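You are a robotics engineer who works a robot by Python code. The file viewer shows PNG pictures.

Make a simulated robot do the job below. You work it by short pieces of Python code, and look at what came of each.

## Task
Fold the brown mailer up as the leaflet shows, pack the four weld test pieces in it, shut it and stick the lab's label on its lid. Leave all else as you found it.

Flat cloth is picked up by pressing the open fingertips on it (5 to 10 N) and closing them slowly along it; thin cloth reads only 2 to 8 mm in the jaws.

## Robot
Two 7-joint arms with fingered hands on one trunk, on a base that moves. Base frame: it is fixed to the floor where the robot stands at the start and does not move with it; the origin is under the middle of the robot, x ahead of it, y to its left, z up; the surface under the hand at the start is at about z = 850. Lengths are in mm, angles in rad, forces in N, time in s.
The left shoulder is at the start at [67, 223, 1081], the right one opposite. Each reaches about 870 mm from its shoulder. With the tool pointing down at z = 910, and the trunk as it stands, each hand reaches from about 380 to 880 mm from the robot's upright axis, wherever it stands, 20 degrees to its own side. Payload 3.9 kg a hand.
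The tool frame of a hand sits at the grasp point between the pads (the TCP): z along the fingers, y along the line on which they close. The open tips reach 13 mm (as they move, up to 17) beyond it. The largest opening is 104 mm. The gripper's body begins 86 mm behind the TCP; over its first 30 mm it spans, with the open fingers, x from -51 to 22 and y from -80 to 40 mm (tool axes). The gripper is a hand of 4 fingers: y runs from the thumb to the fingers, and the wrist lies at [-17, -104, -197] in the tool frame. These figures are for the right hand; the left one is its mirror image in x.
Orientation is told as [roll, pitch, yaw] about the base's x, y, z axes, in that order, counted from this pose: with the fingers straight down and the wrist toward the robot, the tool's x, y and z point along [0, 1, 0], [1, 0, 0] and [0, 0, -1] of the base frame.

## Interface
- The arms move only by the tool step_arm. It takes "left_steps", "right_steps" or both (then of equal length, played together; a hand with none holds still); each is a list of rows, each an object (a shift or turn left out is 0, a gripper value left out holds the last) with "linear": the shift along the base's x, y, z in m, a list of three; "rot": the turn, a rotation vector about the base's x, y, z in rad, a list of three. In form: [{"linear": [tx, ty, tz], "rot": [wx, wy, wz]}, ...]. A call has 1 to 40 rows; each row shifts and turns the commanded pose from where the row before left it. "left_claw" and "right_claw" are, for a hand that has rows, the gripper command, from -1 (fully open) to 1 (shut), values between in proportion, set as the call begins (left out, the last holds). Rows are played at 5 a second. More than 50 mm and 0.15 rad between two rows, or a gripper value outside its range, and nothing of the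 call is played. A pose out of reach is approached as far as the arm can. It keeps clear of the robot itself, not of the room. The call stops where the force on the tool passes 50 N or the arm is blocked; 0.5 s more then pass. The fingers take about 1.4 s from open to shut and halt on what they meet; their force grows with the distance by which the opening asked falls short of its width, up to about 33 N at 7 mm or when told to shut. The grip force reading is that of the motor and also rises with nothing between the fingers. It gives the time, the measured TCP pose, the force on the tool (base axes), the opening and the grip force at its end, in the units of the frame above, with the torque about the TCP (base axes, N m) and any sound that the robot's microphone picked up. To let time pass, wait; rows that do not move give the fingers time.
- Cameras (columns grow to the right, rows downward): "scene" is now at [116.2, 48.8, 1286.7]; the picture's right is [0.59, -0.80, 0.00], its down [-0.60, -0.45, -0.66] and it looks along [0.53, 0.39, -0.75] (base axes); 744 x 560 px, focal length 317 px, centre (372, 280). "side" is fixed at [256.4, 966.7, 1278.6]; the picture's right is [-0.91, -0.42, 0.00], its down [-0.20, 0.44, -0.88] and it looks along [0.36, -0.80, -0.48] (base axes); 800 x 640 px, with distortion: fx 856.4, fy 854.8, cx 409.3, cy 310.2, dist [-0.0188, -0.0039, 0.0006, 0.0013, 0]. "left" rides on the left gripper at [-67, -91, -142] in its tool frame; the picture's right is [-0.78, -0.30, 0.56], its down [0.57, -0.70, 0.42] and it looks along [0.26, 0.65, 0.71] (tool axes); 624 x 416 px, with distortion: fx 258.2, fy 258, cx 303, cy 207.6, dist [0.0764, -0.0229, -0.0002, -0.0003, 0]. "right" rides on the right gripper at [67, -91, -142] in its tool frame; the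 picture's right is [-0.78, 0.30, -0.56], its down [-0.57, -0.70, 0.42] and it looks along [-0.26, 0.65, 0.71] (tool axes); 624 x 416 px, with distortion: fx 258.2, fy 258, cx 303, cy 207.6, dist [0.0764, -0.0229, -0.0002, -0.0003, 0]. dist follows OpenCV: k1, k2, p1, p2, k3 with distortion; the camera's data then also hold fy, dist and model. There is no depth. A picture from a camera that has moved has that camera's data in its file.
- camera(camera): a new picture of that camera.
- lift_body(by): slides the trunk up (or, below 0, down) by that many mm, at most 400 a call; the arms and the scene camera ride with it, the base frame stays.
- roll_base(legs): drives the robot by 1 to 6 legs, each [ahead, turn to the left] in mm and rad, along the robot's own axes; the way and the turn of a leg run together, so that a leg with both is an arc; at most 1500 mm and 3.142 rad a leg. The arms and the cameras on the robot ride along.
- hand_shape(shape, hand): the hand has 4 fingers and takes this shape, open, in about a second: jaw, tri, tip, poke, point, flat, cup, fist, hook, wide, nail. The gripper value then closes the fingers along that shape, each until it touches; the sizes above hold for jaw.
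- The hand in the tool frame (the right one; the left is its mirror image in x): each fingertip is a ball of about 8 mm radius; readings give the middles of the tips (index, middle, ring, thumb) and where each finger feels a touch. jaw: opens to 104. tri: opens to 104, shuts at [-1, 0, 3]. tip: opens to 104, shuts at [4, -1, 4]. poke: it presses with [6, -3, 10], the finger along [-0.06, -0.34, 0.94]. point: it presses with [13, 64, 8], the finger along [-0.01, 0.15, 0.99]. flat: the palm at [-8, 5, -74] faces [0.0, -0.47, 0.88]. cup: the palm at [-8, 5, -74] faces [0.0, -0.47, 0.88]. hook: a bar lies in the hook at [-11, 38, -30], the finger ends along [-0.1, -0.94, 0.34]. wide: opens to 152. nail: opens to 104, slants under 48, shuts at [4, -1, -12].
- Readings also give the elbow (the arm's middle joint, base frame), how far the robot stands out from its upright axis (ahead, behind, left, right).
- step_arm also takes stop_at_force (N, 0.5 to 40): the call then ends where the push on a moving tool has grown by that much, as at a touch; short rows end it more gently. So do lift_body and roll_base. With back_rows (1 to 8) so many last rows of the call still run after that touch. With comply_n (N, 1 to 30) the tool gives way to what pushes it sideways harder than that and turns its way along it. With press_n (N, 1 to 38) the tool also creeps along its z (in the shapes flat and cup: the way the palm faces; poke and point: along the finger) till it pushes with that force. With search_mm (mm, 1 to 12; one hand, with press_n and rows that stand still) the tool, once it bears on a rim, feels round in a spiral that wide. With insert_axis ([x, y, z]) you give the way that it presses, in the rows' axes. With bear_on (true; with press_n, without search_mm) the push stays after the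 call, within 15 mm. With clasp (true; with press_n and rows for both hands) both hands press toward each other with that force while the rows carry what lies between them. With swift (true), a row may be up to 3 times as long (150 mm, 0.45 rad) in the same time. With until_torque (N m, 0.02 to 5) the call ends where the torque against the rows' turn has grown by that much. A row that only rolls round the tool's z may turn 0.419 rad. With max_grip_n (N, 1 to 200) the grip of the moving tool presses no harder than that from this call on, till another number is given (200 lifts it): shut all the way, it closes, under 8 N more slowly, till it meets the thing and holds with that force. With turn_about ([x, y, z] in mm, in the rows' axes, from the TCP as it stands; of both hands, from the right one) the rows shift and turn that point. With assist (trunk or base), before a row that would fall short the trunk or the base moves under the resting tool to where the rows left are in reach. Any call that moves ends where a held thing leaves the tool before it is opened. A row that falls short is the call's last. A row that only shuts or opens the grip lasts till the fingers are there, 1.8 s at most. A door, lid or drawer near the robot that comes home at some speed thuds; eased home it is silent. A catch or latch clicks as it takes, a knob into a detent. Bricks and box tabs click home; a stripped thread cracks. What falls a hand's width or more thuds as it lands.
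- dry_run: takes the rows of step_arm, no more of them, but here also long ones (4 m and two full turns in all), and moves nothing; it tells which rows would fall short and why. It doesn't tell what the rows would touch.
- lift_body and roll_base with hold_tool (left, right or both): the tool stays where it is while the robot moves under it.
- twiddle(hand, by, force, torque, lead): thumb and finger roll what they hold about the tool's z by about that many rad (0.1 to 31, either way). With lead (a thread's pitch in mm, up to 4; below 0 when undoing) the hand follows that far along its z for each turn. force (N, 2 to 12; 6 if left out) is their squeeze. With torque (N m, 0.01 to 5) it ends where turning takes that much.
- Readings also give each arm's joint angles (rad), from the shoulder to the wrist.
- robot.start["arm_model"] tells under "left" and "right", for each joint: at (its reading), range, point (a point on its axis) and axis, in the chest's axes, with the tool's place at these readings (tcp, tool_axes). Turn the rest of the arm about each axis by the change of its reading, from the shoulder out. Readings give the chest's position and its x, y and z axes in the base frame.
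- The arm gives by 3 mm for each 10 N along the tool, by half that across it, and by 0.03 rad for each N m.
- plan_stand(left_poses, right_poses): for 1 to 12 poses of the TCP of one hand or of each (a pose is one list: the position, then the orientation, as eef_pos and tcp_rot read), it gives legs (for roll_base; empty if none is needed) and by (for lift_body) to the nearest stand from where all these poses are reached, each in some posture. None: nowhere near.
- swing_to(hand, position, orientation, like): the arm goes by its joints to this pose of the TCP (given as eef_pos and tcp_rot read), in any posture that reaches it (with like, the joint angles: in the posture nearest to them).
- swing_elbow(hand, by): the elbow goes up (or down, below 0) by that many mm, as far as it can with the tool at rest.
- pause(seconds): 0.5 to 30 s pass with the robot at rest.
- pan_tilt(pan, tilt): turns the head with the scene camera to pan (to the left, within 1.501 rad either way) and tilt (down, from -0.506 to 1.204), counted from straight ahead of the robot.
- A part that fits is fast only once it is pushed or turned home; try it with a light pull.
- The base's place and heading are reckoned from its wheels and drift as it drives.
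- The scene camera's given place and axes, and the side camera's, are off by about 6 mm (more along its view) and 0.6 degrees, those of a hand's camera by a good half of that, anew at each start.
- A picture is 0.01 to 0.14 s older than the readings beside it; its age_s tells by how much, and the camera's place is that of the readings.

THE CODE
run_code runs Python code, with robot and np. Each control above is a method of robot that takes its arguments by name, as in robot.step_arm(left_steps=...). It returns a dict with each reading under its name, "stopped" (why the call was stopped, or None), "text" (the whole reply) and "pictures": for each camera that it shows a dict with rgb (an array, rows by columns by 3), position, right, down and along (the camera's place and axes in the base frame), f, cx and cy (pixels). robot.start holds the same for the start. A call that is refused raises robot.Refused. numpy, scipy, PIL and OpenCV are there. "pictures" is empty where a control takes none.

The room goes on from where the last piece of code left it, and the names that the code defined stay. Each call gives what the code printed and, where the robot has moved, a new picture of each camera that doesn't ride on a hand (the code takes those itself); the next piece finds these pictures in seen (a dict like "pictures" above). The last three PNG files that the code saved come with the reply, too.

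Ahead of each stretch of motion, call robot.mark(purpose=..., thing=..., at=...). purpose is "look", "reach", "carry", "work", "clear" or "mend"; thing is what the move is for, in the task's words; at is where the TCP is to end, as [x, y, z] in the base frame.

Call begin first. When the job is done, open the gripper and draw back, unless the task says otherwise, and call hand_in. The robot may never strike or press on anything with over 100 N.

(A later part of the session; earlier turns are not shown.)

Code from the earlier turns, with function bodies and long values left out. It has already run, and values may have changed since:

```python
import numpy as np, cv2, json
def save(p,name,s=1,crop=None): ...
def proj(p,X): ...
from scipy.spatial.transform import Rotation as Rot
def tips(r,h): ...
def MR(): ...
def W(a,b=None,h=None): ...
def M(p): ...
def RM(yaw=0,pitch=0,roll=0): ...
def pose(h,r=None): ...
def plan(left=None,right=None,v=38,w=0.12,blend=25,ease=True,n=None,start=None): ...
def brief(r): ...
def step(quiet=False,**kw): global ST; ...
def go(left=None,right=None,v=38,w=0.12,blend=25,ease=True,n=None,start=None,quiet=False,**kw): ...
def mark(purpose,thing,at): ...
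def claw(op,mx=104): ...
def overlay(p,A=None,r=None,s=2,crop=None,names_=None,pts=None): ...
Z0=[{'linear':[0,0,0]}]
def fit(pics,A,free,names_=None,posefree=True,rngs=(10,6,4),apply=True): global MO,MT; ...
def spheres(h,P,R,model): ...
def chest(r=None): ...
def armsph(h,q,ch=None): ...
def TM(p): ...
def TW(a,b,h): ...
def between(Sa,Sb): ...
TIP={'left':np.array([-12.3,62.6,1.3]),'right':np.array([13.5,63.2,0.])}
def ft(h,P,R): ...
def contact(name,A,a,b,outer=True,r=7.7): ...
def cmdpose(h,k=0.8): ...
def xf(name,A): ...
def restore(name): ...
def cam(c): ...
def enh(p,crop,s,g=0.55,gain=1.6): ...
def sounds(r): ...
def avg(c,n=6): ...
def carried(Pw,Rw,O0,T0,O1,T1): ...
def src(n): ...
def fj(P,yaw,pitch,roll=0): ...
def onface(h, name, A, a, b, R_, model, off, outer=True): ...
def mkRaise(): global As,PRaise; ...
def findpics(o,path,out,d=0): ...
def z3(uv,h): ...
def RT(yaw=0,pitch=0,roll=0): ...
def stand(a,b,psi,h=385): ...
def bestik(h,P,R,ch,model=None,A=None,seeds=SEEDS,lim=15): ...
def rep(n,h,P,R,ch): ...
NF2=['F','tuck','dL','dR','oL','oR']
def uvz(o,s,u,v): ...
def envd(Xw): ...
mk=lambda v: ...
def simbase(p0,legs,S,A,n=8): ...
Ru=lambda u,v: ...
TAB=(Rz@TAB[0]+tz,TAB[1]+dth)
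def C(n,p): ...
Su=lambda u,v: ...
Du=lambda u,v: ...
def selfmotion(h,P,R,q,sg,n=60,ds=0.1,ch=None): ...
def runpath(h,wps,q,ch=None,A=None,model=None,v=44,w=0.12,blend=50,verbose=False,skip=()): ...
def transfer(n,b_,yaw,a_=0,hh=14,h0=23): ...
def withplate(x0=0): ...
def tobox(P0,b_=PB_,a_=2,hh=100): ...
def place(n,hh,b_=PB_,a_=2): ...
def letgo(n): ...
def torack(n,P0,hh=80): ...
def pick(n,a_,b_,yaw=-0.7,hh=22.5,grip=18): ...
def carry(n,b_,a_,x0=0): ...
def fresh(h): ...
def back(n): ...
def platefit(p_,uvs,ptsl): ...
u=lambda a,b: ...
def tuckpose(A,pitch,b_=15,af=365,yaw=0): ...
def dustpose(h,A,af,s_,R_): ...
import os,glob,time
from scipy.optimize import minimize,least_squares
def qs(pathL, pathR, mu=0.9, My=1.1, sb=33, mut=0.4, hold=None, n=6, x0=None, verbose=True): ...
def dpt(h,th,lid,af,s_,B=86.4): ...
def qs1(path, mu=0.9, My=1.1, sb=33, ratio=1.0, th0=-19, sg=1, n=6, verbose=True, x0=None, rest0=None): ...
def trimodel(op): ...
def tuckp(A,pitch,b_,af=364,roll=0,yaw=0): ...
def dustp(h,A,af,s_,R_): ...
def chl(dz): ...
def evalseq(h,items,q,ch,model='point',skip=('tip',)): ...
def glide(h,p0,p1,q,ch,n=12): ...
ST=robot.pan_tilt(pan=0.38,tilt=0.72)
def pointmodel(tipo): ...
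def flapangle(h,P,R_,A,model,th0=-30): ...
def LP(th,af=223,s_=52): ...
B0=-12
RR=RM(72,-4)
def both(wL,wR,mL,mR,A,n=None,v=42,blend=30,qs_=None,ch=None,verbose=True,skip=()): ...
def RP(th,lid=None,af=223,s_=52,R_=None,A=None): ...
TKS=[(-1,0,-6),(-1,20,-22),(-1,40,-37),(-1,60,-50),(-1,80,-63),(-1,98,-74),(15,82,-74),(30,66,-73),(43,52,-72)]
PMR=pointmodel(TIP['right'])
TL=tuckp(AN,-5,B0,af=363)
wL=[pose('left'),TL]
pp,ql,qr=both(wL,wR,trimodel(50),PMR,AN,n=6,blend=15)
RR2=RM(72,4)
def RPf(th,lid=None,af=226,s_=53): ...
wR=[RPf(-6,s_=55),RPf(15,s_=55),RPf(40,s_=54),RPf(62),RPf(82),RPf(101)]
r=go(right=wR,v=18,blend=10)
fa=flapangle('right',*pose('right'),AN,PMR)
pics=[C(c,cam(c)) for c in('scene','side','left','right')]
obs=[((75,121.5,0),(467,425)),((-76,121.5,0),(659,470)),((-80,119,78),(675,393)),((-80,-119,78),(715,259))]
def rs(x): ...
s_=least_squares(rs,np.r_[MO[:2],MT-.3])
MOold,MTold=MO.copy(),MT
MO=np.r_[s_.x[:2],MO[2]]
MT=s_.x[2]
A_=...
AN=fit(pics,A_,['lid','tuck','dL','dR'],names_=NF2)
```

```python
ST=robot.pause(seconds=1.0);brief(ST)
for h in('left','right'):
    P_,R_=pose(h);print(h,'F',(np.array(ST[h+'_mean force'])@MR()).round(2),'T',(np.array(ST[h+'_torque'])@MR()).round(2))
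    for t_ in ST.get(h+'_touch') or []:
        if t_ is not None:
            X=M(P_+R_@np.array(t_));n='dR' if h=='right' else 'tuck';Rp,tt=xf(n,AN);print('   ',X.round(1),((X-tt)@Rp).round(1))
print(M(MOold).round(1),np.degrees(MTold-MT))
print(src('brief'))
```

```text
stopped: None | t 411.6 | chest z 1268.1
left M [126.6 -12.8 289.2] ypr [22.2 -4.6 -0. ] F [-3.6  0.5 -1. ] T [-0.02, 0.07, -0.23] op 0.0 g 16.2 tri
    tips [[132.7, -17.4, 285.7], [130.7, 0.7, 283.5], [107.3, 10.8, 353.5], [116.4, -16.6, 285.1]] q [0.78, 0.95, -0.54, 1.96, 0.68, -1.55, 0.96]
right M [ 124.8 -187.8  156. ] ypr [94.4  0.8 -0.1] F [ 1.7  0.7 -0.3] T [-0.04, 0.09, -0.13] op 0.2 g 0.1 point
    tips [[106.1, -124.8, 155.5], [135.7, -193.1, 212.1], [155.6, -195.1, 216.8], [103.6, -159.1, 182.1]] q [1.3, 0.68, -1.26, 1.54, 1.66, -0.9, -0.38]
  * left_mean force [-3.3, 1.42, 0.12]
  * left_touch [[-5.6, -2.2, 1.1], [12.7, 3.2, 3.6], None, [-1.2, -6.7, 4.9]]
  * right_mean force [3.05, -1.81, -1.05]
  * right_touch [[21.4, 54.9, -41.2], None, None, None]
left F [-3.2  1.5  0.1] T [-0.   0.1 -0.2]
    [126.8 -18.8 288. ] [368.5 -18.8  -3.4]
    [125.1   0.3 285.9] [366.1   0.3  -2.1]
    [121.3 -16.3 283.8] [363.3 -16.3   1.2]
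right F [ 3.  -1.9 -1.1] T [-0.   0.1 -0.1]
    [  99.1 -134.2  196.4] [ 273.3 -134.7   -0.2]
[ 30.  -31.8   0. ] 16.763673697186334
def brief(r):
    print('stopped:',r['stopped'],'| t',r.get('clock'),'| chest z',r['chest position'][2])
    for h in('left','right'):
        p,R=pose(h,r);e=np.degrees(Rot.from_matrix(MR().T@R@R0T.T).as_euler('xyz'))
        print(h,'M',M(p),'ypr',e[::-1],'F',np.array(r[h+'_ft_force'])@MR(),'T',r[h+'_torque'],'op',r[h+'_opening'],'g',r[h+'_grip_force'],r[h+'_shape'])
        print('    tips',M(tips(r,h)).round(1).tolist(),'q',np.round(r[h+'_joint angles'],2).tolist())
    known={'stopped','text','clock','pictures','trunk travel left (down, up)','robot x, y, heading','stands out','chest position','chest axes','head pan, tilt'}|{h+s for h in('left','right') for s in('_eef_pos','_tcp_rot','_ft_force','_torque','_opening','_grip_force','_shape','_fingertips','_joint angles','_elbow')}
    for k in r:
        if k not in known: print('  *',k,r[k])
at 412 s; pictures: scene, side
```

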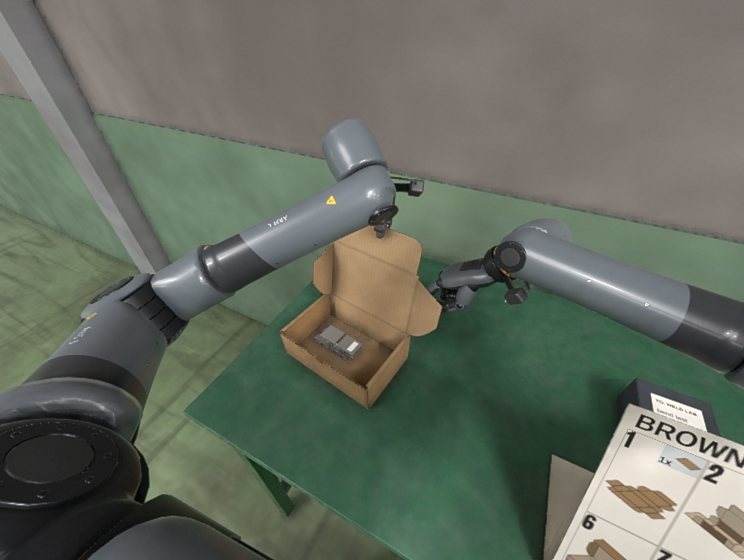

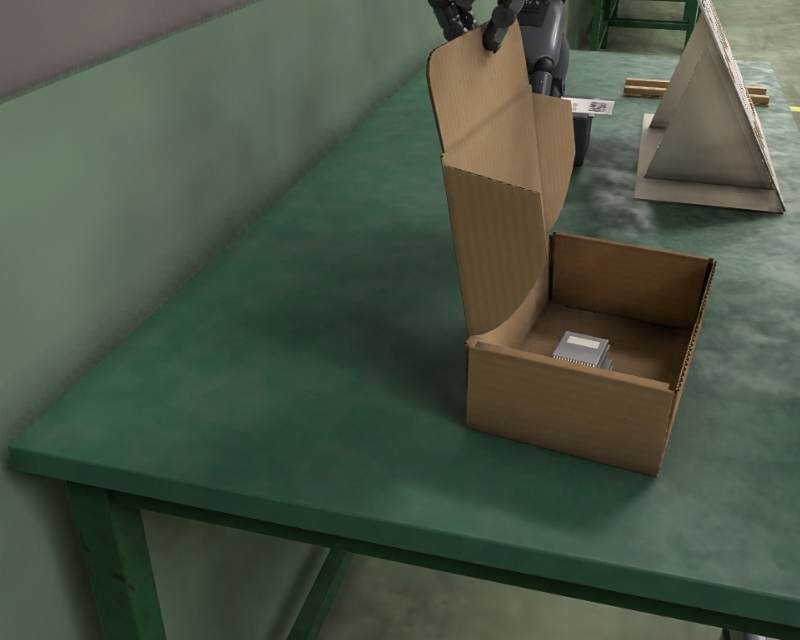

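```python
ch=chest();qR=np.array(ST['right_joint angles']);qL=np.array(ST['left_joint angles'])
MOcur,MTcur=MO.copy(),MT
def trykin(MO_,MT_):
    global MO,MT
    MO,MT=MO_,MT_
    try:
        it=[(tuckp({**AN,'lid':l,'tuck':t},p_,-12,af=365),{**AN,'lid':l,'tuck':t,'dR':99}) for l,t,p_ in TKS]
        q=qL;prev=pose('left');o=[]
        for i in range(len(it)):
            q=glide('left',prev,it[i][0],q,ch,n=4);prev=it[i][0];r_=evalseq('left',[it[i]],q,ch,trimodel(2))[0];o.append((r_[0],r_[1],r_[3][0][2] if r_[3] else 99))
        print('tuck',o,q.round(1))
        P_=(W(-100,-12,95),RM(0,-40));q=glide('left',prev,P_,q,ch);print('push',evalseq('left',[(P_,None)],q,ch,trimodel(50))[0])
        for yw,pi in((-85,-60),(-85,-45),(-70,-55)):
            P_=(W(-48,-4,100),RM(yw,pi));print('label',yw,pi,[np.round(x,2) for x in bestik('left',*P_,ch)])
        q=qR;prev=pose('right');o=[]
        for th,l in((15,-1),(50,-1),(99,-1),(99,20),(99,43)):
            P_=RP(th,l,R_=RM(72,4),af=228);q=glide('right',prev,P_,q,ch,n=5);prev=P_;r_=evalseq('right',[(P_,None)],q,ch)[0];o.append((r_[0],r_[1],r_[3][0][2] if r_[3] else 99))
        for l,R_ in zip((43,70,92),(RM(70,12),RM(60,12),RM(45,8))):
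            A={**AN,'lid':l};P_=ft('right',contact('lid',A,282,-62),R_);q=glide('right',prev,P_,q,ch,n=5);prev=P_;r_=evalseq('right',[(P_,None)],q,ch)[0];o.append((r_[0],r_[1],r_[3][0][2] if r_[3] else 99))
        print('right',o)
    finally: MO,MT=MOcur,MTcur
trykin(MOcur,MTcur);print();trykin(TW(-42,-9,0)*[1,1,0]+[0,0,MO[2]],TAB[1]+np.radians(13))
```

```text
tuck [(0, 0.45, 99), (0, 0.25, 99), (0, 0.16, 99), (0, 0.19, 99), (0, 0.3, 99), (1, 0.45, 99), (0, 0.37, 99), (0, 0.32, 99), (0, 0.31, 98)] [-0.7  0.3 -0.1  2.2 -0.1  0.5  0.4]
push (1, 0.24, [], [('thumb', 'table', 63)], array([-0.8,  0.6, -0.1,  2.3, -0.2, -0. ,  0.6]))
label -85 -60 [array([ 0.5,  0.9, -0.6,  0.9,  2.7, -1.9, -1.8]), np.float64(0.2), np.float64(0.12), np.int64(60)]
label -85 -45 [array([ 0.3,  0.9, -0.3,  1.2,  2.4, -1.7, -1.7]), np.float64(0.03), np.float64(0.28), np.int64(60)]
label -70 -55 [array([ 0.1,  0.9, -0.1,  1.3,  2.5, -1.6, -1.7]), np.float64(0.01), np.float64(0.36), np.int64(60)]
right [(0, 0.55, 66), (0, 0.49, 67), (0, 0.54, 69), (0, 0.5, 53), (0, 0.5, 34), (0, 0.71, 99), (1, 0.61, 82), (0, 0.59, 49)]

tuck [(0, 0.47, 99), (0, 0.35, 99), (0, 0.26, 99), (0, 0.31, 99), (0, 0.44, 99), (0, 0.61, 98), (0, 0.51, 95), (0, 0.44, 87), (0, 0.42, 73)] [-0.1  1.  -0.8  2.1 -1.5 -1.2  2.1]
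push (1, 0.31, [], [('thumb', 'table', 63)], array([-0.2,  1. , -0.9,  2.2, -1. , -1.1,  1.8]))
label -85 -60 [array([ 0.1,  0.5,  0.2,  1.5,  2.1, -1.5, -1.5]), np.float64(0.04), np.float64(0.51), np.int64(60)]
label -85 -45 [array([ 0.1,  0.9, -0.2,  1.6,  2.4, -1.1, -1.5]), np.float64(0.01), np.float64(0.5), np.int64(60)]
label -70 -55 [array([ 0.3,  1.3, -1.1,  1.7,  0.5,  0.9,  0.5]), np.float64(0.0), np.float64(0.79), np.int64(60)]
right [(0, 0.96, 81), (0, 1.01, 83), (0, 1.01, 84), (0, 0.89, 69), (0, 0.85, 43), (0, 0.93, 99), (0, 0.72, 86), (0, 0.58, 37)]
at 412 s; pictures: none, as the robot has not moved
```

```python
ax=MR()@np.array([-.2,0,-.98]);ax/=np.linalg.norm(ax)
mark('mend','tuck flap of the mailer',pose('left')[0])
r=step(left_steps=Z0*3,left_claw=1,max_grip_n=33,press_n=10,bear_on=True,insert_axis=[float(x) for x in ax])
time.sleep(.3)
pics=[C(c,cam(c)) for c in('scene','side','left','right')]
AN=fit(pics,AN,['lid','tuck','dL','dR'],names_=NF2)
def RPg(th,s_,yaw,pit,af=224,lid=None): return RP(th,lid,af,s_,RM(yaw,pit))
wR=[RPg(-2,30,93,0),RPg(4,55,90,-2),RPg(30,55,87,-2),RPg(55,54,83,0),RPg(80,53,79,1),RPg(101,53,75,3,af=226)]
for P_ in wR: print(M(P_[0]+P_[1]@TIP['right']).round(),flapangle('right',*P_,AN,PMR))
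print(runpath('right',[pose('right')]+wR,ST['right_joint angles'],None,None,PMR,v=14,blend=8))
print(robot.dry_run(**plan(right=wR,v=14,blend=8))['text'][:22])
save(overlay(pics[2],AN,None,s=2),'left.png')
```

```text
stopped: None | t 412.8 | chest z 1269.7
left M [125.1 -15.7 288.7] ypr [21.8 -5.4 -0.1] F [-0.1  1.8 10.7] T [0.01, 0.1, -0.39] op 0.0 g 33.0 tri
    tips [[130.6, -21.9, 287.9], [129.4, -2.3, 283.1], [104.7, 8.8, 351.2], [116.3, -17.3, 286.2]] q [0.76, 0.95, -0.54, 1.97, 0.66, -1.54, 0.96]
right M [ 123.1 -188.8  155. ] ypr [94.2  0.9 -0.1] F [ 2.4  0.6 -0.5] T [-0.04, 0.07, -0.18] op 0.2 g 0.0 point
    tips [[105.2, -125.1, 154.3], [134.0, -194.0, 211.1], [153.9, -196.1, 215.9], [102.1, -159.9, 181.0]] q [1.3, 0.68, -1.26, 1.54, 1.66, -0.9, -0.38]
  * left_mean force [-1.65, 1.21, 6.09]
  * left_still pressing with 10
  * left_touch [[-5.9, -2.9, 1.1], [12.5, 3.4, 3.8], None, [0.5, -3.5, 4.3]]
  * right_mean force [2.73, -0.65, -1.86]
  * right_touch [[21.7, 53.5, -40.9], None, None, None]
  * left joints allow a turn about the tool's z of [2.793, -2.094]
shift [-0.1  0. ] turn -0.09 {'lid': np.float64(-7.2), 'tuck': np.float64(-1.7), 'dL': np.float64(97.5), 'dR': np.float64(14.0)} [(113, 0.54), (63, 0.45), (39, 0.62), (84, 0.55)]
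[ 104. -141.  145.] (np.float64(13.0), np.str_('index'), [282.0, -161.0])
[  99. -166.  146.] (np.float64(12.0), np.str_('index'), [270.0, -182.0])
[  75. -163.  151.] (np.float64(33.0), np.str_('index'), [264.0, -180.0])
[  56. -149.  154.] (np.float64(55.0), np.str_('index'), [240.0, -170.0])
[  45. -129.  157.] (np.float64(79.0), np.str_('tip'), [224.0, -164.0])
[  42. -109.  159.] (np.float64(100.0), np.str_('tip'), [226.0, -164.0])
(array([ 1.3,  0.7, -1.4,  1.9,  1.1, -0.9,  0.5]), 0.6971371194198396, np.float64(0.5534153982949657), (56, ('fore', 'leaflet'), 5), 12, np.float64(0.12163296724644804))
every row is in reach
at 413 s; pictures: scene, side, left.png
```

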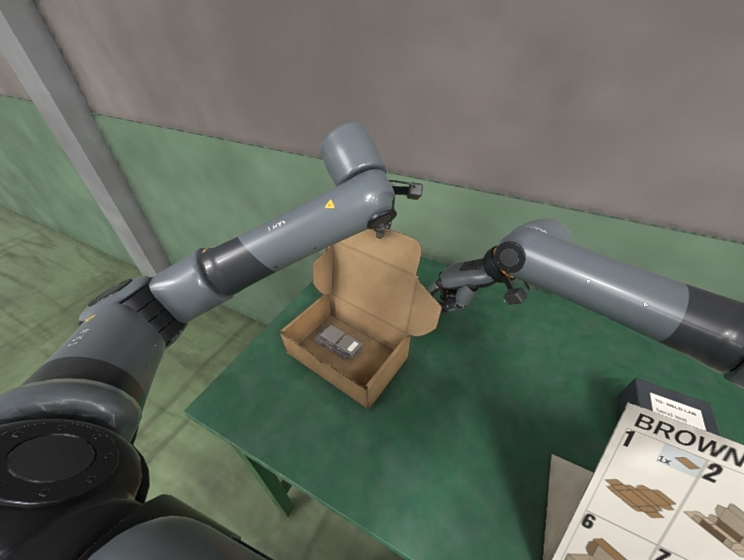

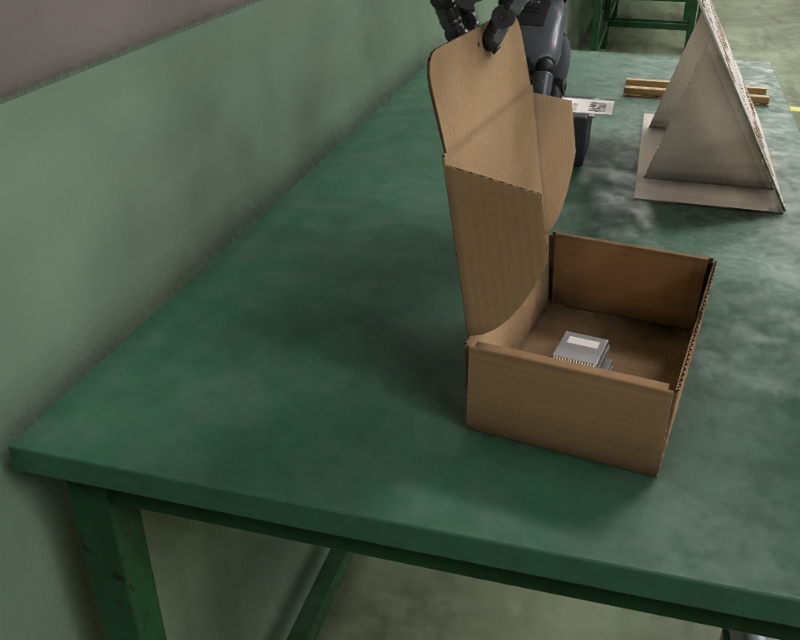

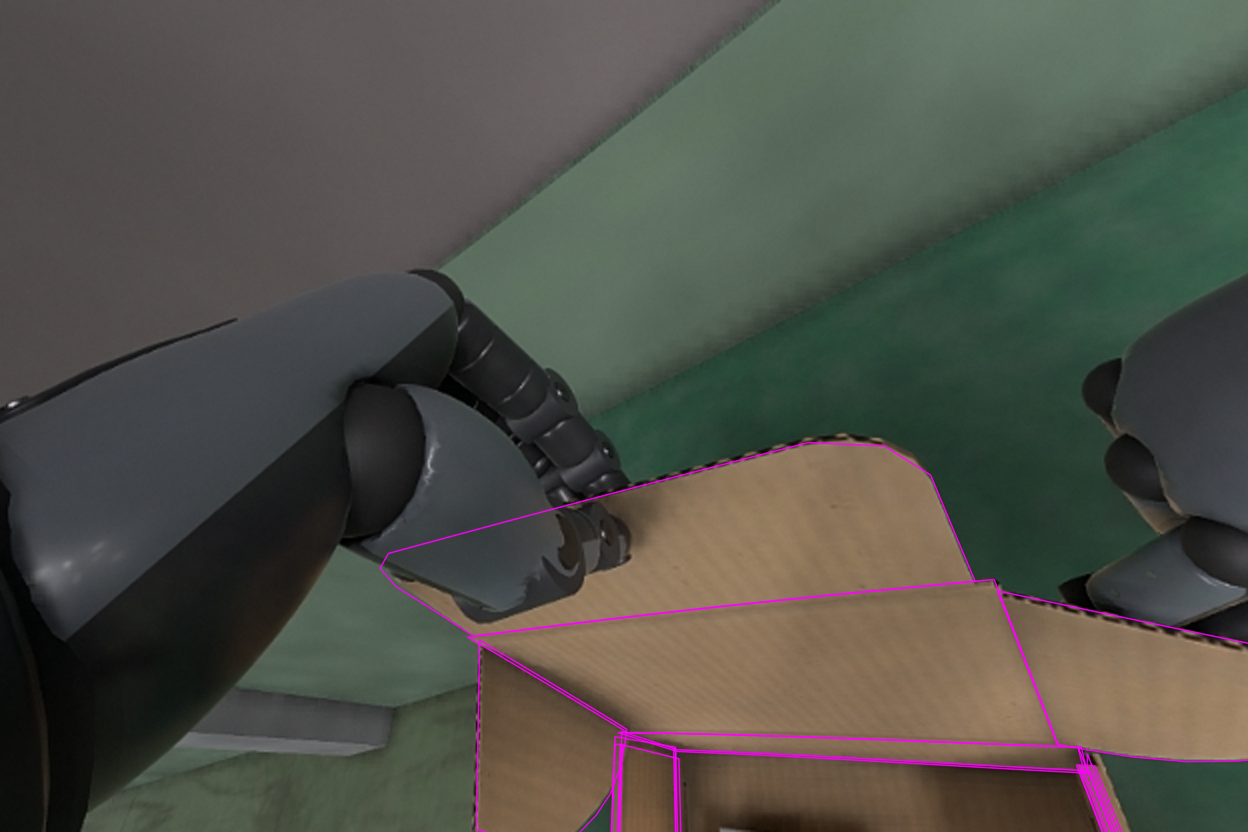

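```python
wR=[RPg(-8,30,93,0),RPg(0,55,90,-2),RPg(30,55,87,-2),RPg(55,54,83,0),RPg(80,53,79,1),RPg(101,53,75,3,af=226)]
mark('work','right dust flap of the mailer',wR[-1][0])
r=go(right=wR[:4],v=13,blend=8)
time.sleep(.3)
pics=[C(c,cam(c)) for c in('scene','side','left','right')]
fa=flapangle('right',*pose('right'),AN,PMR);print(fa)
A_=fit(pics,{**AN,'dR':fa[0]},['lid','tuck','dL','dR'],names_=NF2,apply=False)
save(overlay(pics[3],A_,None,s=2),'right.png');save(overlay(pics[2],A_,None,s=2),'left.png')
```

```text
stopped: None | t 415.3 | chest z 1272.1
left M [125.2 -15.3 288.6] ypr [21.8 -5.5 -0.1] F [ 0.2  3.6 11. ] T [-0.03, 0.09, -0.48] op 0.0 g 32.8 tri
    tips [[130.4, -20.2, 286.1], [129.4, -2.4, 285.5], [104.7, 9.2, 351.1], [116.7, -17.8, 286.0]] q [0.76, 0.95, -0.54, 1.97, 0.66, -1.53, 0.96]
right M [  59.5 -214.4  156.3] ypr [83.1 -0.1 -0.3] F [ 1.1 -1.2 -0.6] T [0.04, 0.01, -0.06] op 95.9 g 0.1 point
    tips [[54.2, -151.9, 156.4], [68.9, -222.6, 212.3], [88.0, -228.6, 217.1], [44.3, -182.5, 182.8]] q [1.24, 0.87, -1.34, 1.95, 1.28, -0.79, 0.18]
  * left_still pressing with 10
  * left_touch [[-4.4, -1.8, 0.8], [13.6, 3.9, 4.5], None, [-0.4, -4.2, 3.7]]
  * right_touch [[17.9, 66.7, -16.7], None, None, None]
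  * right joints allow a turn about the tool's z of [2.793, -2.967]
(np.float64(55.0), np.str_('index'), [241.0, -172.0])
shift [-0.5  0.6] turn 0.05 {'lid': np.float64(-7.7), 'tuck': np.float64(0.0), 'dL': np.float64(97.7), 'dR': np.float64(54.0)} [(105, 0.4), (64, 0.69), (39, 0.52), (52, 0.54)]
at 415 s; pictures: scene, side, right.png, left.png
```

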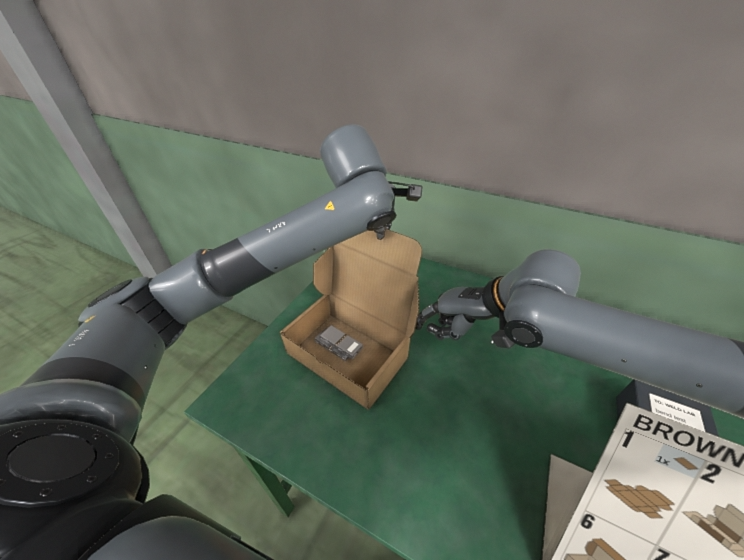

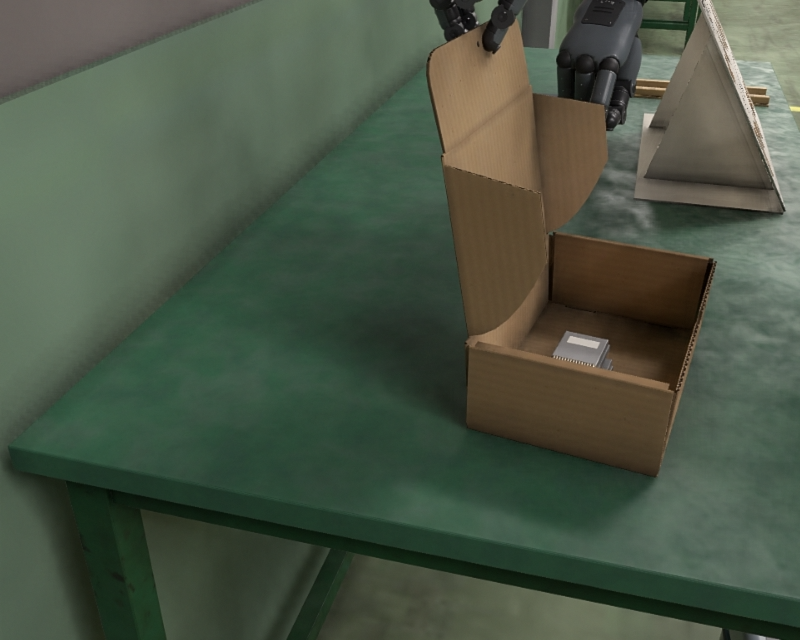

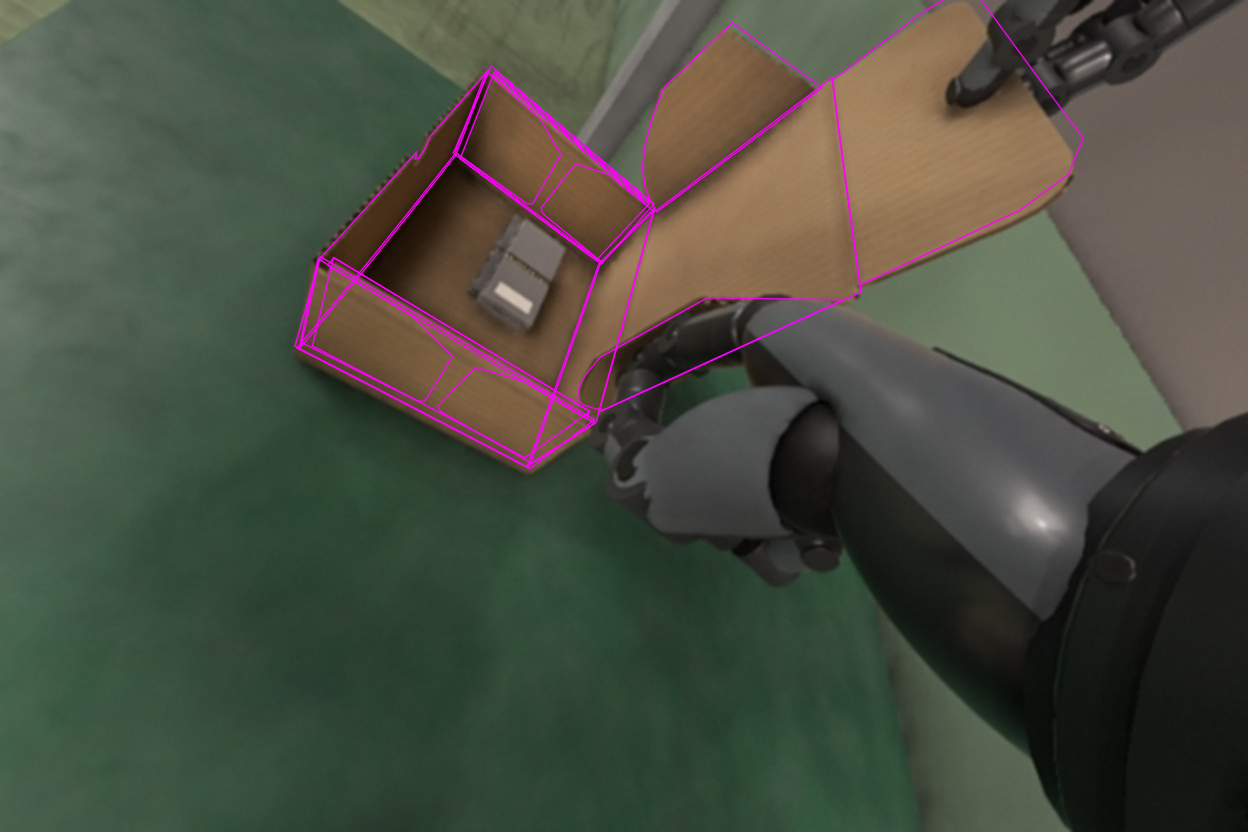

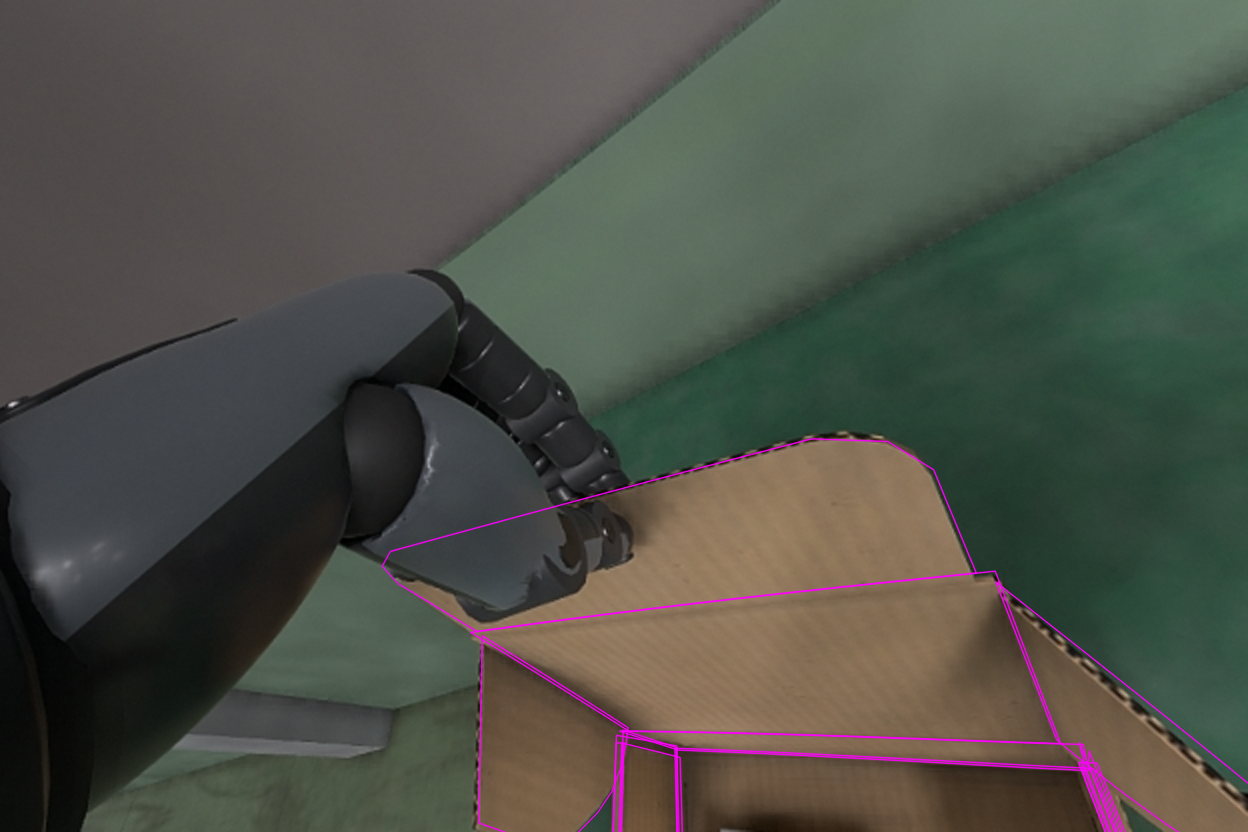

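```python
wR=[RPg(80,53,79,1),RPg(98,53,76,3,af=226),RPg(113,53,74,3,af=226)]
mark('work','right dust flap of the mailer',RPg(99,53,74,3,af=226)[0])
p1=plan(right=wR,v=14,blend=8)['right_steps'];p2=plan(right=[RPg(99,53,74,3,af=226)],start={'right':wR[-1]},n=2,ease=False)['right_steps']
r=step(right_steps=p1+Z0+p2+Z0*2)
time.sleep(.3)
pics=[C(c,cam(c)) for c in('scene','side','left','right')]
fa=flapangle('right',*pose('right'),AN,PMR);print(fa)
AN=fit(pics,{**AN,'dR':fa[0]},['lid','tuck','dL','dR'],names_=NF2)
save(overlay(pics[3],AN,None,s=2),'right.png');save(overlay(pics[2],AN,None,s=2),'left.png')
P_,R_=pose('left');Rp,tt=xf('tuck',AN)
for t_ in ST['left_touch']:
    if t_ is not None: print(((M(P_+R_@np.array(t_))-tt)@Rp).round(1))
```

```text
stopped: None | t 418.6 | chest z 1272.1
left M [124.9 -15.2 288.7] ypr [21.9 -5.6 -0.2] F [ 1.2  2.9 10.8] T [-0.06, 0.03, -0.56] op 0.0 g 32.4 tri
    tips [[130.1, -20.1, 286.2], [129.1, -2.3, 285.6], [104.3, 9.4, 351.1], [116.8, -17.7, 285.6]] q [0.76, 0.95, -0.54, 1.97, 0.66, -1.52, 0.96]
right M [  36.  -174.1  163.4] ypr [74.   3.2  0.1] F [-0.1 -1.2  0.6] T [0.04, 0.01, 0.02] op 0.1 g 0.0 point
    tips [[40.5, -111.3, 158.9], [45.3, -180.7, 219.6], [63.3, -189.3, 224.5], [26.6, -138.8, 188.3]] q [1.28, 0.72, -1.35, 1.93, 1.11, -0.92, 0.52]
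  * left_mean force [1.21, 3.05, 9.8]
  * left_still pressing with 10
  * left_touch [[-5.2, -2.0, 1.6], [13.3, 4.1, 3.6], None, [-0.4, -3.7, 4.1]]
  * right_mean force [-0.35, -0.97, 0.51]
  * right_touch [[13.0, 69.3, 0.1], None, None, None]
  * right joints allow a turn about the tool's z of [1.745, -1.92]
(np.float64(99.0), np.str_('tip'), [226.0, -165.0])
shift [-0.2 -0.3] turn 0.19 {'lid': np.float64(-7.8), 'tuck': np.float64(0.2), 'dL': np.float64(97.6), 'dR': np.float64(103.0)} [(84, 0.5), (71, 0.75), (37, 0.75), (69, 1.1)]
[367.2 -20.8  -1.1]
[365.6  -1.3  -0.4]
[364.  -16.9   1.4]
at 419 s; pictures: scene, side, right.png, left.png
```

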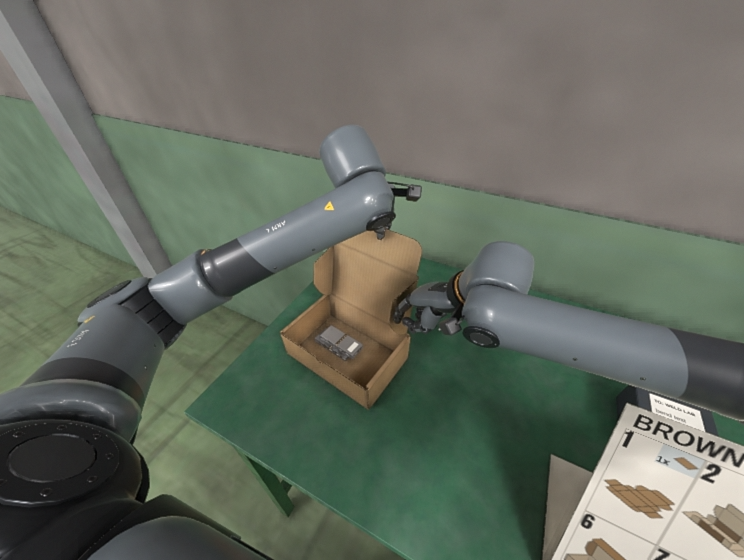

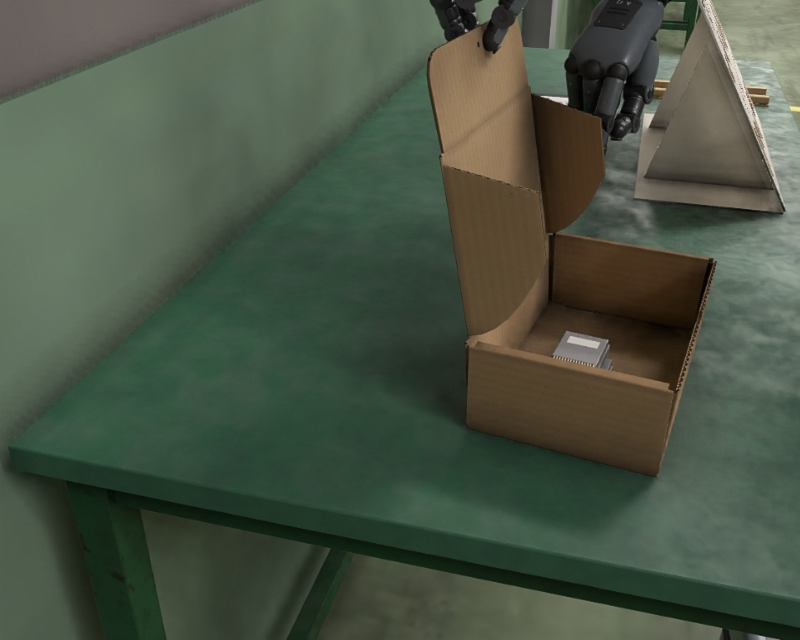

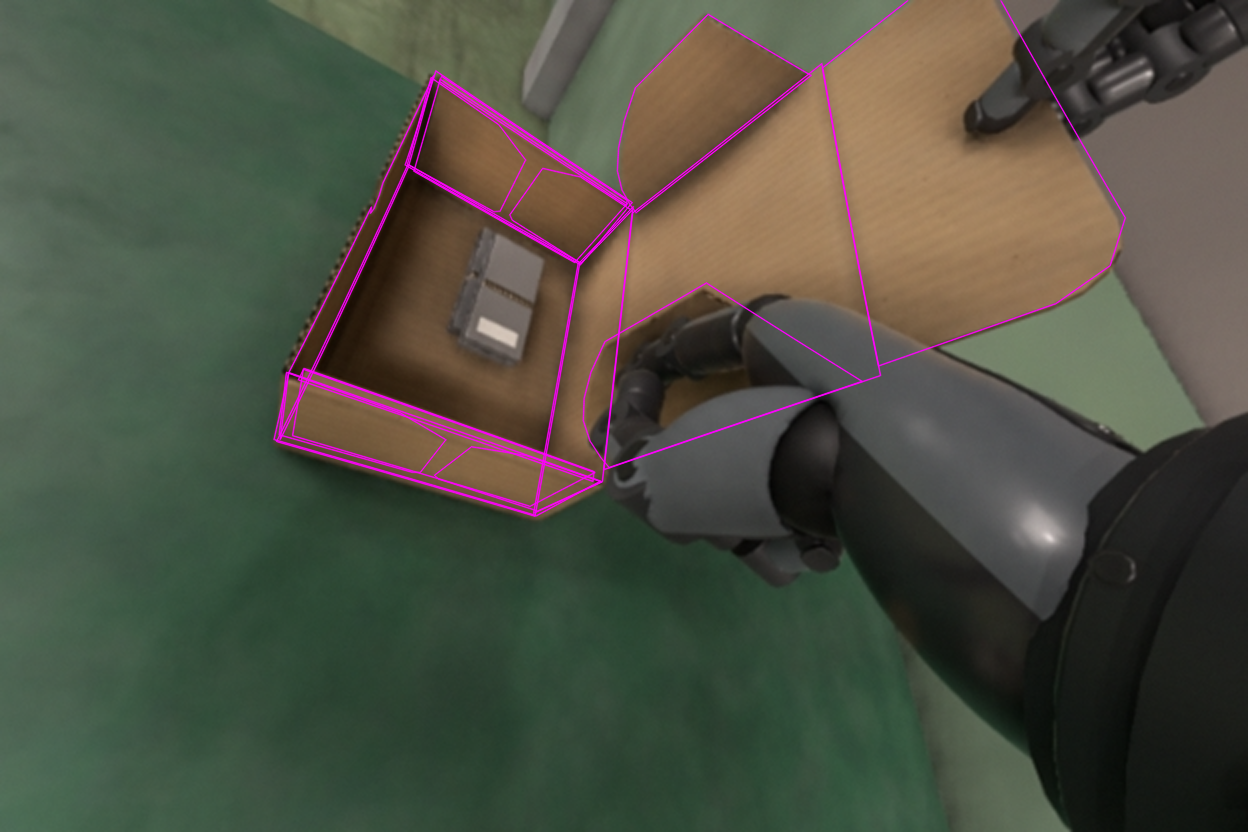

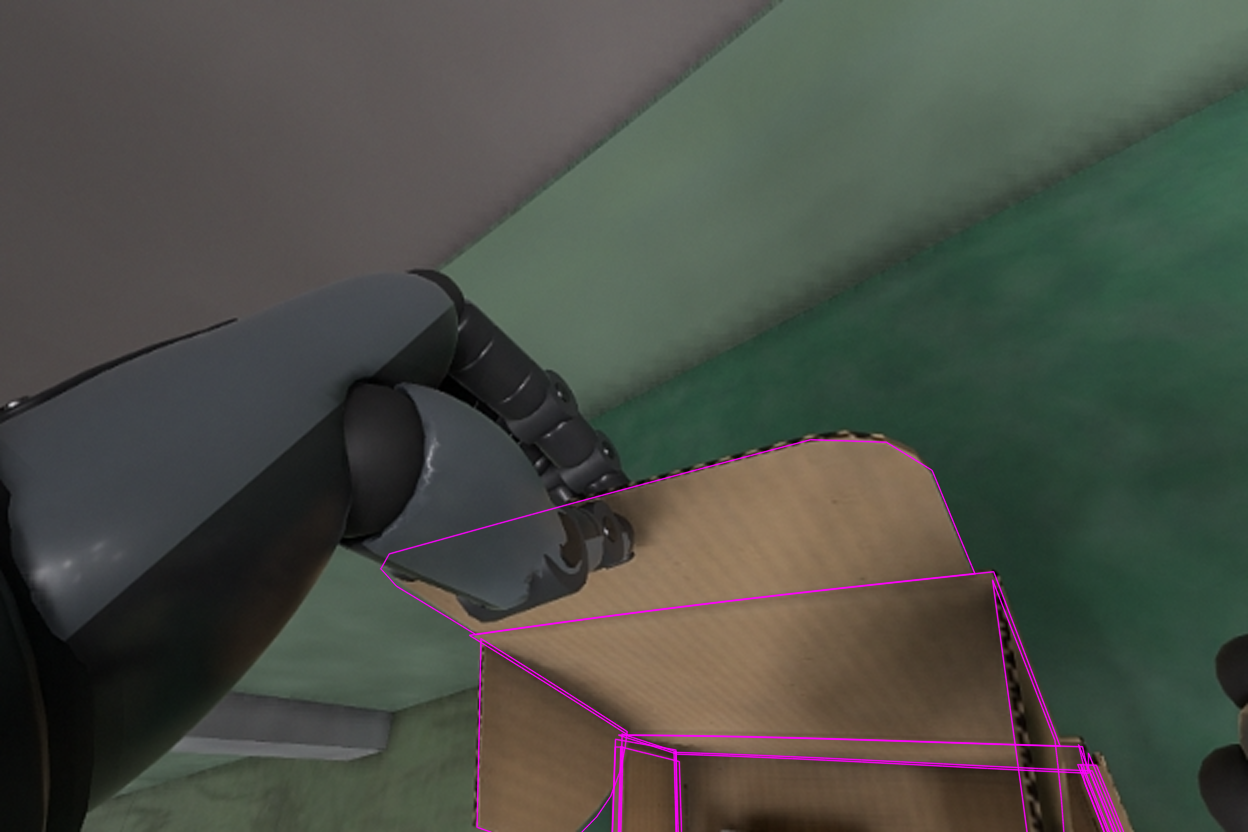

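```python
offP=np.array([0,-2.4,3.]);BP=-15.5;AFP=365
def TP(l,t,p_,af=None): return tuckp({**AN,'lid':l,'tuck':t},p_,BP,af=af or AFP)
L0=AN['lid']
TKS=[(L0,0,-9),(L0,15,-22),(L0,30,-36),(L0,45,-48),(L0,62,-58),(L0,80,-66),(L0,100,-74),(8,86,-75),(25,70,-74),(43,53,-73)]
ch=chest();q=np.array(ST['left_joint angles']);prev=pose('left');SRh={**spheres('right',*pose('right'),PMR),**armsph('right',np.array(ST['right_joint angles']))}
print(M(prev[0]).round(1),M(cmdpose('left',.5)[0]).round(1))
for l,t,p_ in TKS:
    P_=TP(l,t,p_);q=glide('left',prev,P_,q,ch,n=5);prev=P_
    r_=evalseq('left',[(P_,{**AN,'lid':l,'tuck':t})],q,ch,trimodel(2),skip=[('index','tuck'),('middle','tuck'),('thumb','tuck')])[0]
    print((round(l),t,p_),M(P_[0]).round(),r_[:4],q.round(1),TM(armsph('left',q)['upper'][-1,:3]).round(),between({**spheres('left',*P_,trimodel(2)),**armsph('left',q)},SRh))
pp=plan(left=[TP(*x) for x in TKS],v=14,w=.11,blend=5);print(len(pp['left_steps']));d_=robot.dry_run(**pp);print(d_['text'][:400]);print([k for k in d_])
```

```text
[125.1 -15.3 288.7] [124.8 -16.  283.3]
(-8, 0, -9) [125. -15. 289.] (0, 0.52, [('ring', 'tuck', 18), ('thumb', 'lid', 49)], []) [ 0.7  1.  -0.4  2.   0.9 -1.3  0.6] [-364.  193.  327.] (126, 'thumb', 'palm')
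(-8, 15, -22) [109. -16. 290.] (1, 0.35, [('ring', 'tuck', 18), ('thumb', 'lid', 49)], []) [ 0.4  1.1 -0.3  2.2  0.6 -1.   0.7] [-417.  205.  302.] (120, 'thumb', 'palm')
(-8, 30, -36) [ 92. -15. 287.] (0, 0.27, [('ring', 'tuck', 18), ('thumb', 'lid', 49)], []) [ 0.1  1.  -0.2  2.2  0.3 -0.8  0.7] [-472.  194.  258.] (114, 'thumb', 'palm')
(-8, 45, -48) [ 78. -15. 280.] (0, 0.27, [('ring', 'tuck', 18), ('thumb', 'lid', 49)], []) [-0.1  0.8 -0.2  2.2  0.  -0.5  0.7] [-518.  157.  210.] (107, 'thumb', 'palm')
(-8, 62, -58) [ 64. -16. 268.] (1, 0.31, [('ring', 'tuck', 17), ('thumb', 'lid', 50)], []) [-0.2  0.6 -0.2  2.2 -0.1 -0.3  0.6] [-554.  104.  174.] (99, 'thumb', 'index')
(-8, 80, -66) [ 54. -16. 252.] (0, 0.39, [('ring', 'tuck', 18), ('middle', 'lid', 50)], []) [-0.3  0.4 -0.1  2.1 -0.2 -0.   0.6] [-574.   57.  155.] (91, 'thumb', 'index')
(-8, 100, -74) [ 50. -15. 231.] (0, 0.51, [('ring', 'tuck', 19), ('middle', 'lid', 48)], []) [-0.3  0.2 -0.1  2.  -0.2  0.3  0.5] [-579.   18.  145.] (84, 'thumb', 'index')
(8, 86, -75) [  8. -16. 232.] (0, 0.42, [('ring', 'tuck', 19), ('middle', 'lid', 48)], []) [-0.4  0.2 -0.1  2.1 -0.2  0.3  0.5] [-618.   15.  155.] (88, 'index', 'index')
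(25, 70, -74) [-35. -15. 221.] (0, 0.35, [('ring', 'tuck', 19), ('middle', 'lid', 47)], []) [-0.6  0.3 -0.1  2.2 -0.2  0.4  0.5] [-661.   11.  173.] (102, 'index', 'index')
(43, 53, -73) [-76. -16. 196.] (0, 0.35, [('ring', 'tuck', 20), ('middle', 'lid', 47)], [('fore', 'table', 93)]) [-0.7  0.3 -0.1  2.2 -0.2  0.5  0.5] [-696.    3.  193.] (126, 'index', 'index')
25
every row is in reach
left fingertips at the last pose, as now bent (base frame): [[295.0, 292.0, 1039.0], [298.0, 310.0, 1043.0], [228.0, 326.0, 1052.0], [290.0, 299.0, 1028.0]]
['stopped', 'text', 'every row is in reach', 'left fingertips at the last pose, as now bent (base frame)', 'pictures']
at 419 s; pictures: scene, side
```

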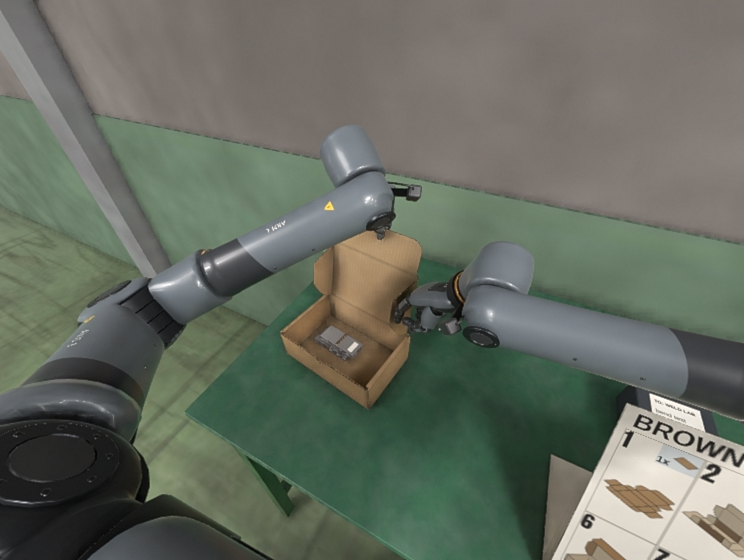

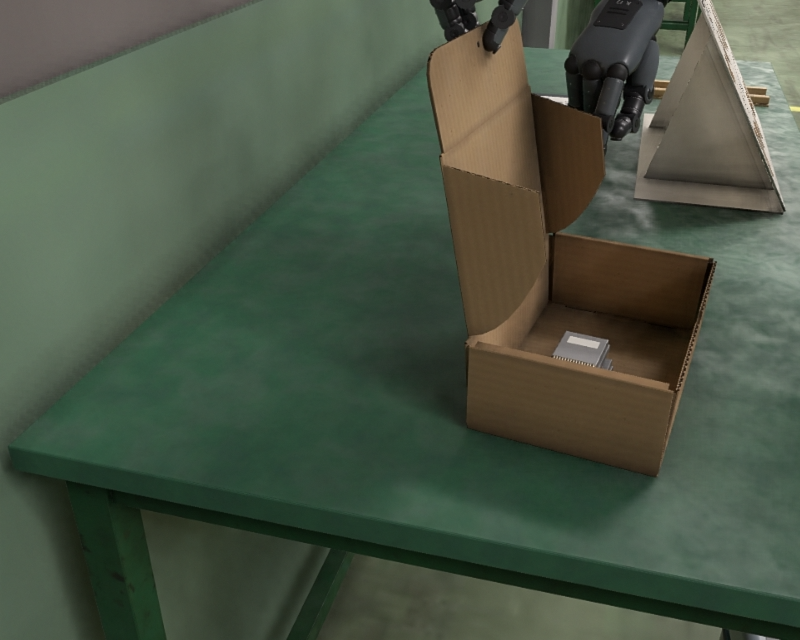

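```python
mark('work','tuck flap of the mailer',TP(L0,100,-74)[0])
st=cmdpose('left',.4)
r=go(left=[TP(*x) for x in TKS[:4]],v=12,w=.1,blend=4,start={'left':st},max_grip_n=28)
CM={'left':TP(*TKS[3])}
time.sleep(.3)
pics=[C(c,cam(c)) for c in('scene','side','left','right')]
A_=fit(pics,{**AN,'tuck':45},['lid','tuck','dL','dR'],names_=NF2,rngs=(14,8,5),apply=False)
save(overlay(pics[3],A_,None,s=2),'right.png');save(overlay(pics[1],A_,None,s=2.2,crop=(380,0,800,500)),'side.png')
```

```text
stopped: None | t 421.6 | chest z 1271.4
left M [ 74.5 -12.1 283.6] ypr [  0.1 -48.2   0.2] F [-1.7  4.8 12.5] T [0.17, 0.05, -0.27] op 0.0 g 28.2 tri
    tips [[81.9, -18.2, 285.2], [82.6, -0.5, 285.7], [24.7, 17.7, 322.9], [71.5, -14.8, 278.2]] q [-0.06, 0.78, -0.18, 2.26, 0.05, -0.53, 0.71]
right M [  35.9 -173.2  162.8] ypr [73.8  3.2  0.1] F [ 0.1 -0.7  0.1] T [-0.04, -0.04, 0.0] op 0.1 g 0.0 point
    tips [[40.8, -108.7, 159.2], [45.1, -179.9, 219.0], [63.1, -188.6, 223.9], [26.6, -137.9, 187.7]] q [1.28, 0.72, -1.35, 1.93, 1.11, -0.92, 0.52]
  * left_touch [[-6.7, 3.3, 1.7], [9.8, 2.6, 3.4], None, [-3.0, -0.9, 4.4]]
  * right_touch [[10.6, 70.4, -2.6], None, None, None]
  * left joints allow a turn about the tool's z of [5.411, -1.222]
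shift [ 1.9 -2.1] turn -0.00 {'lid': np.float64(-2.8), 'tuck': np.float64(29.6), 'dL': np.float64(93.3), 'dR': np.float64(109.1)} [(59, 0.66), (93, 0.71), (30, 0.61), (68, 0.8)]
at 422 s; pictures: scene, side, right.png, side.png
```

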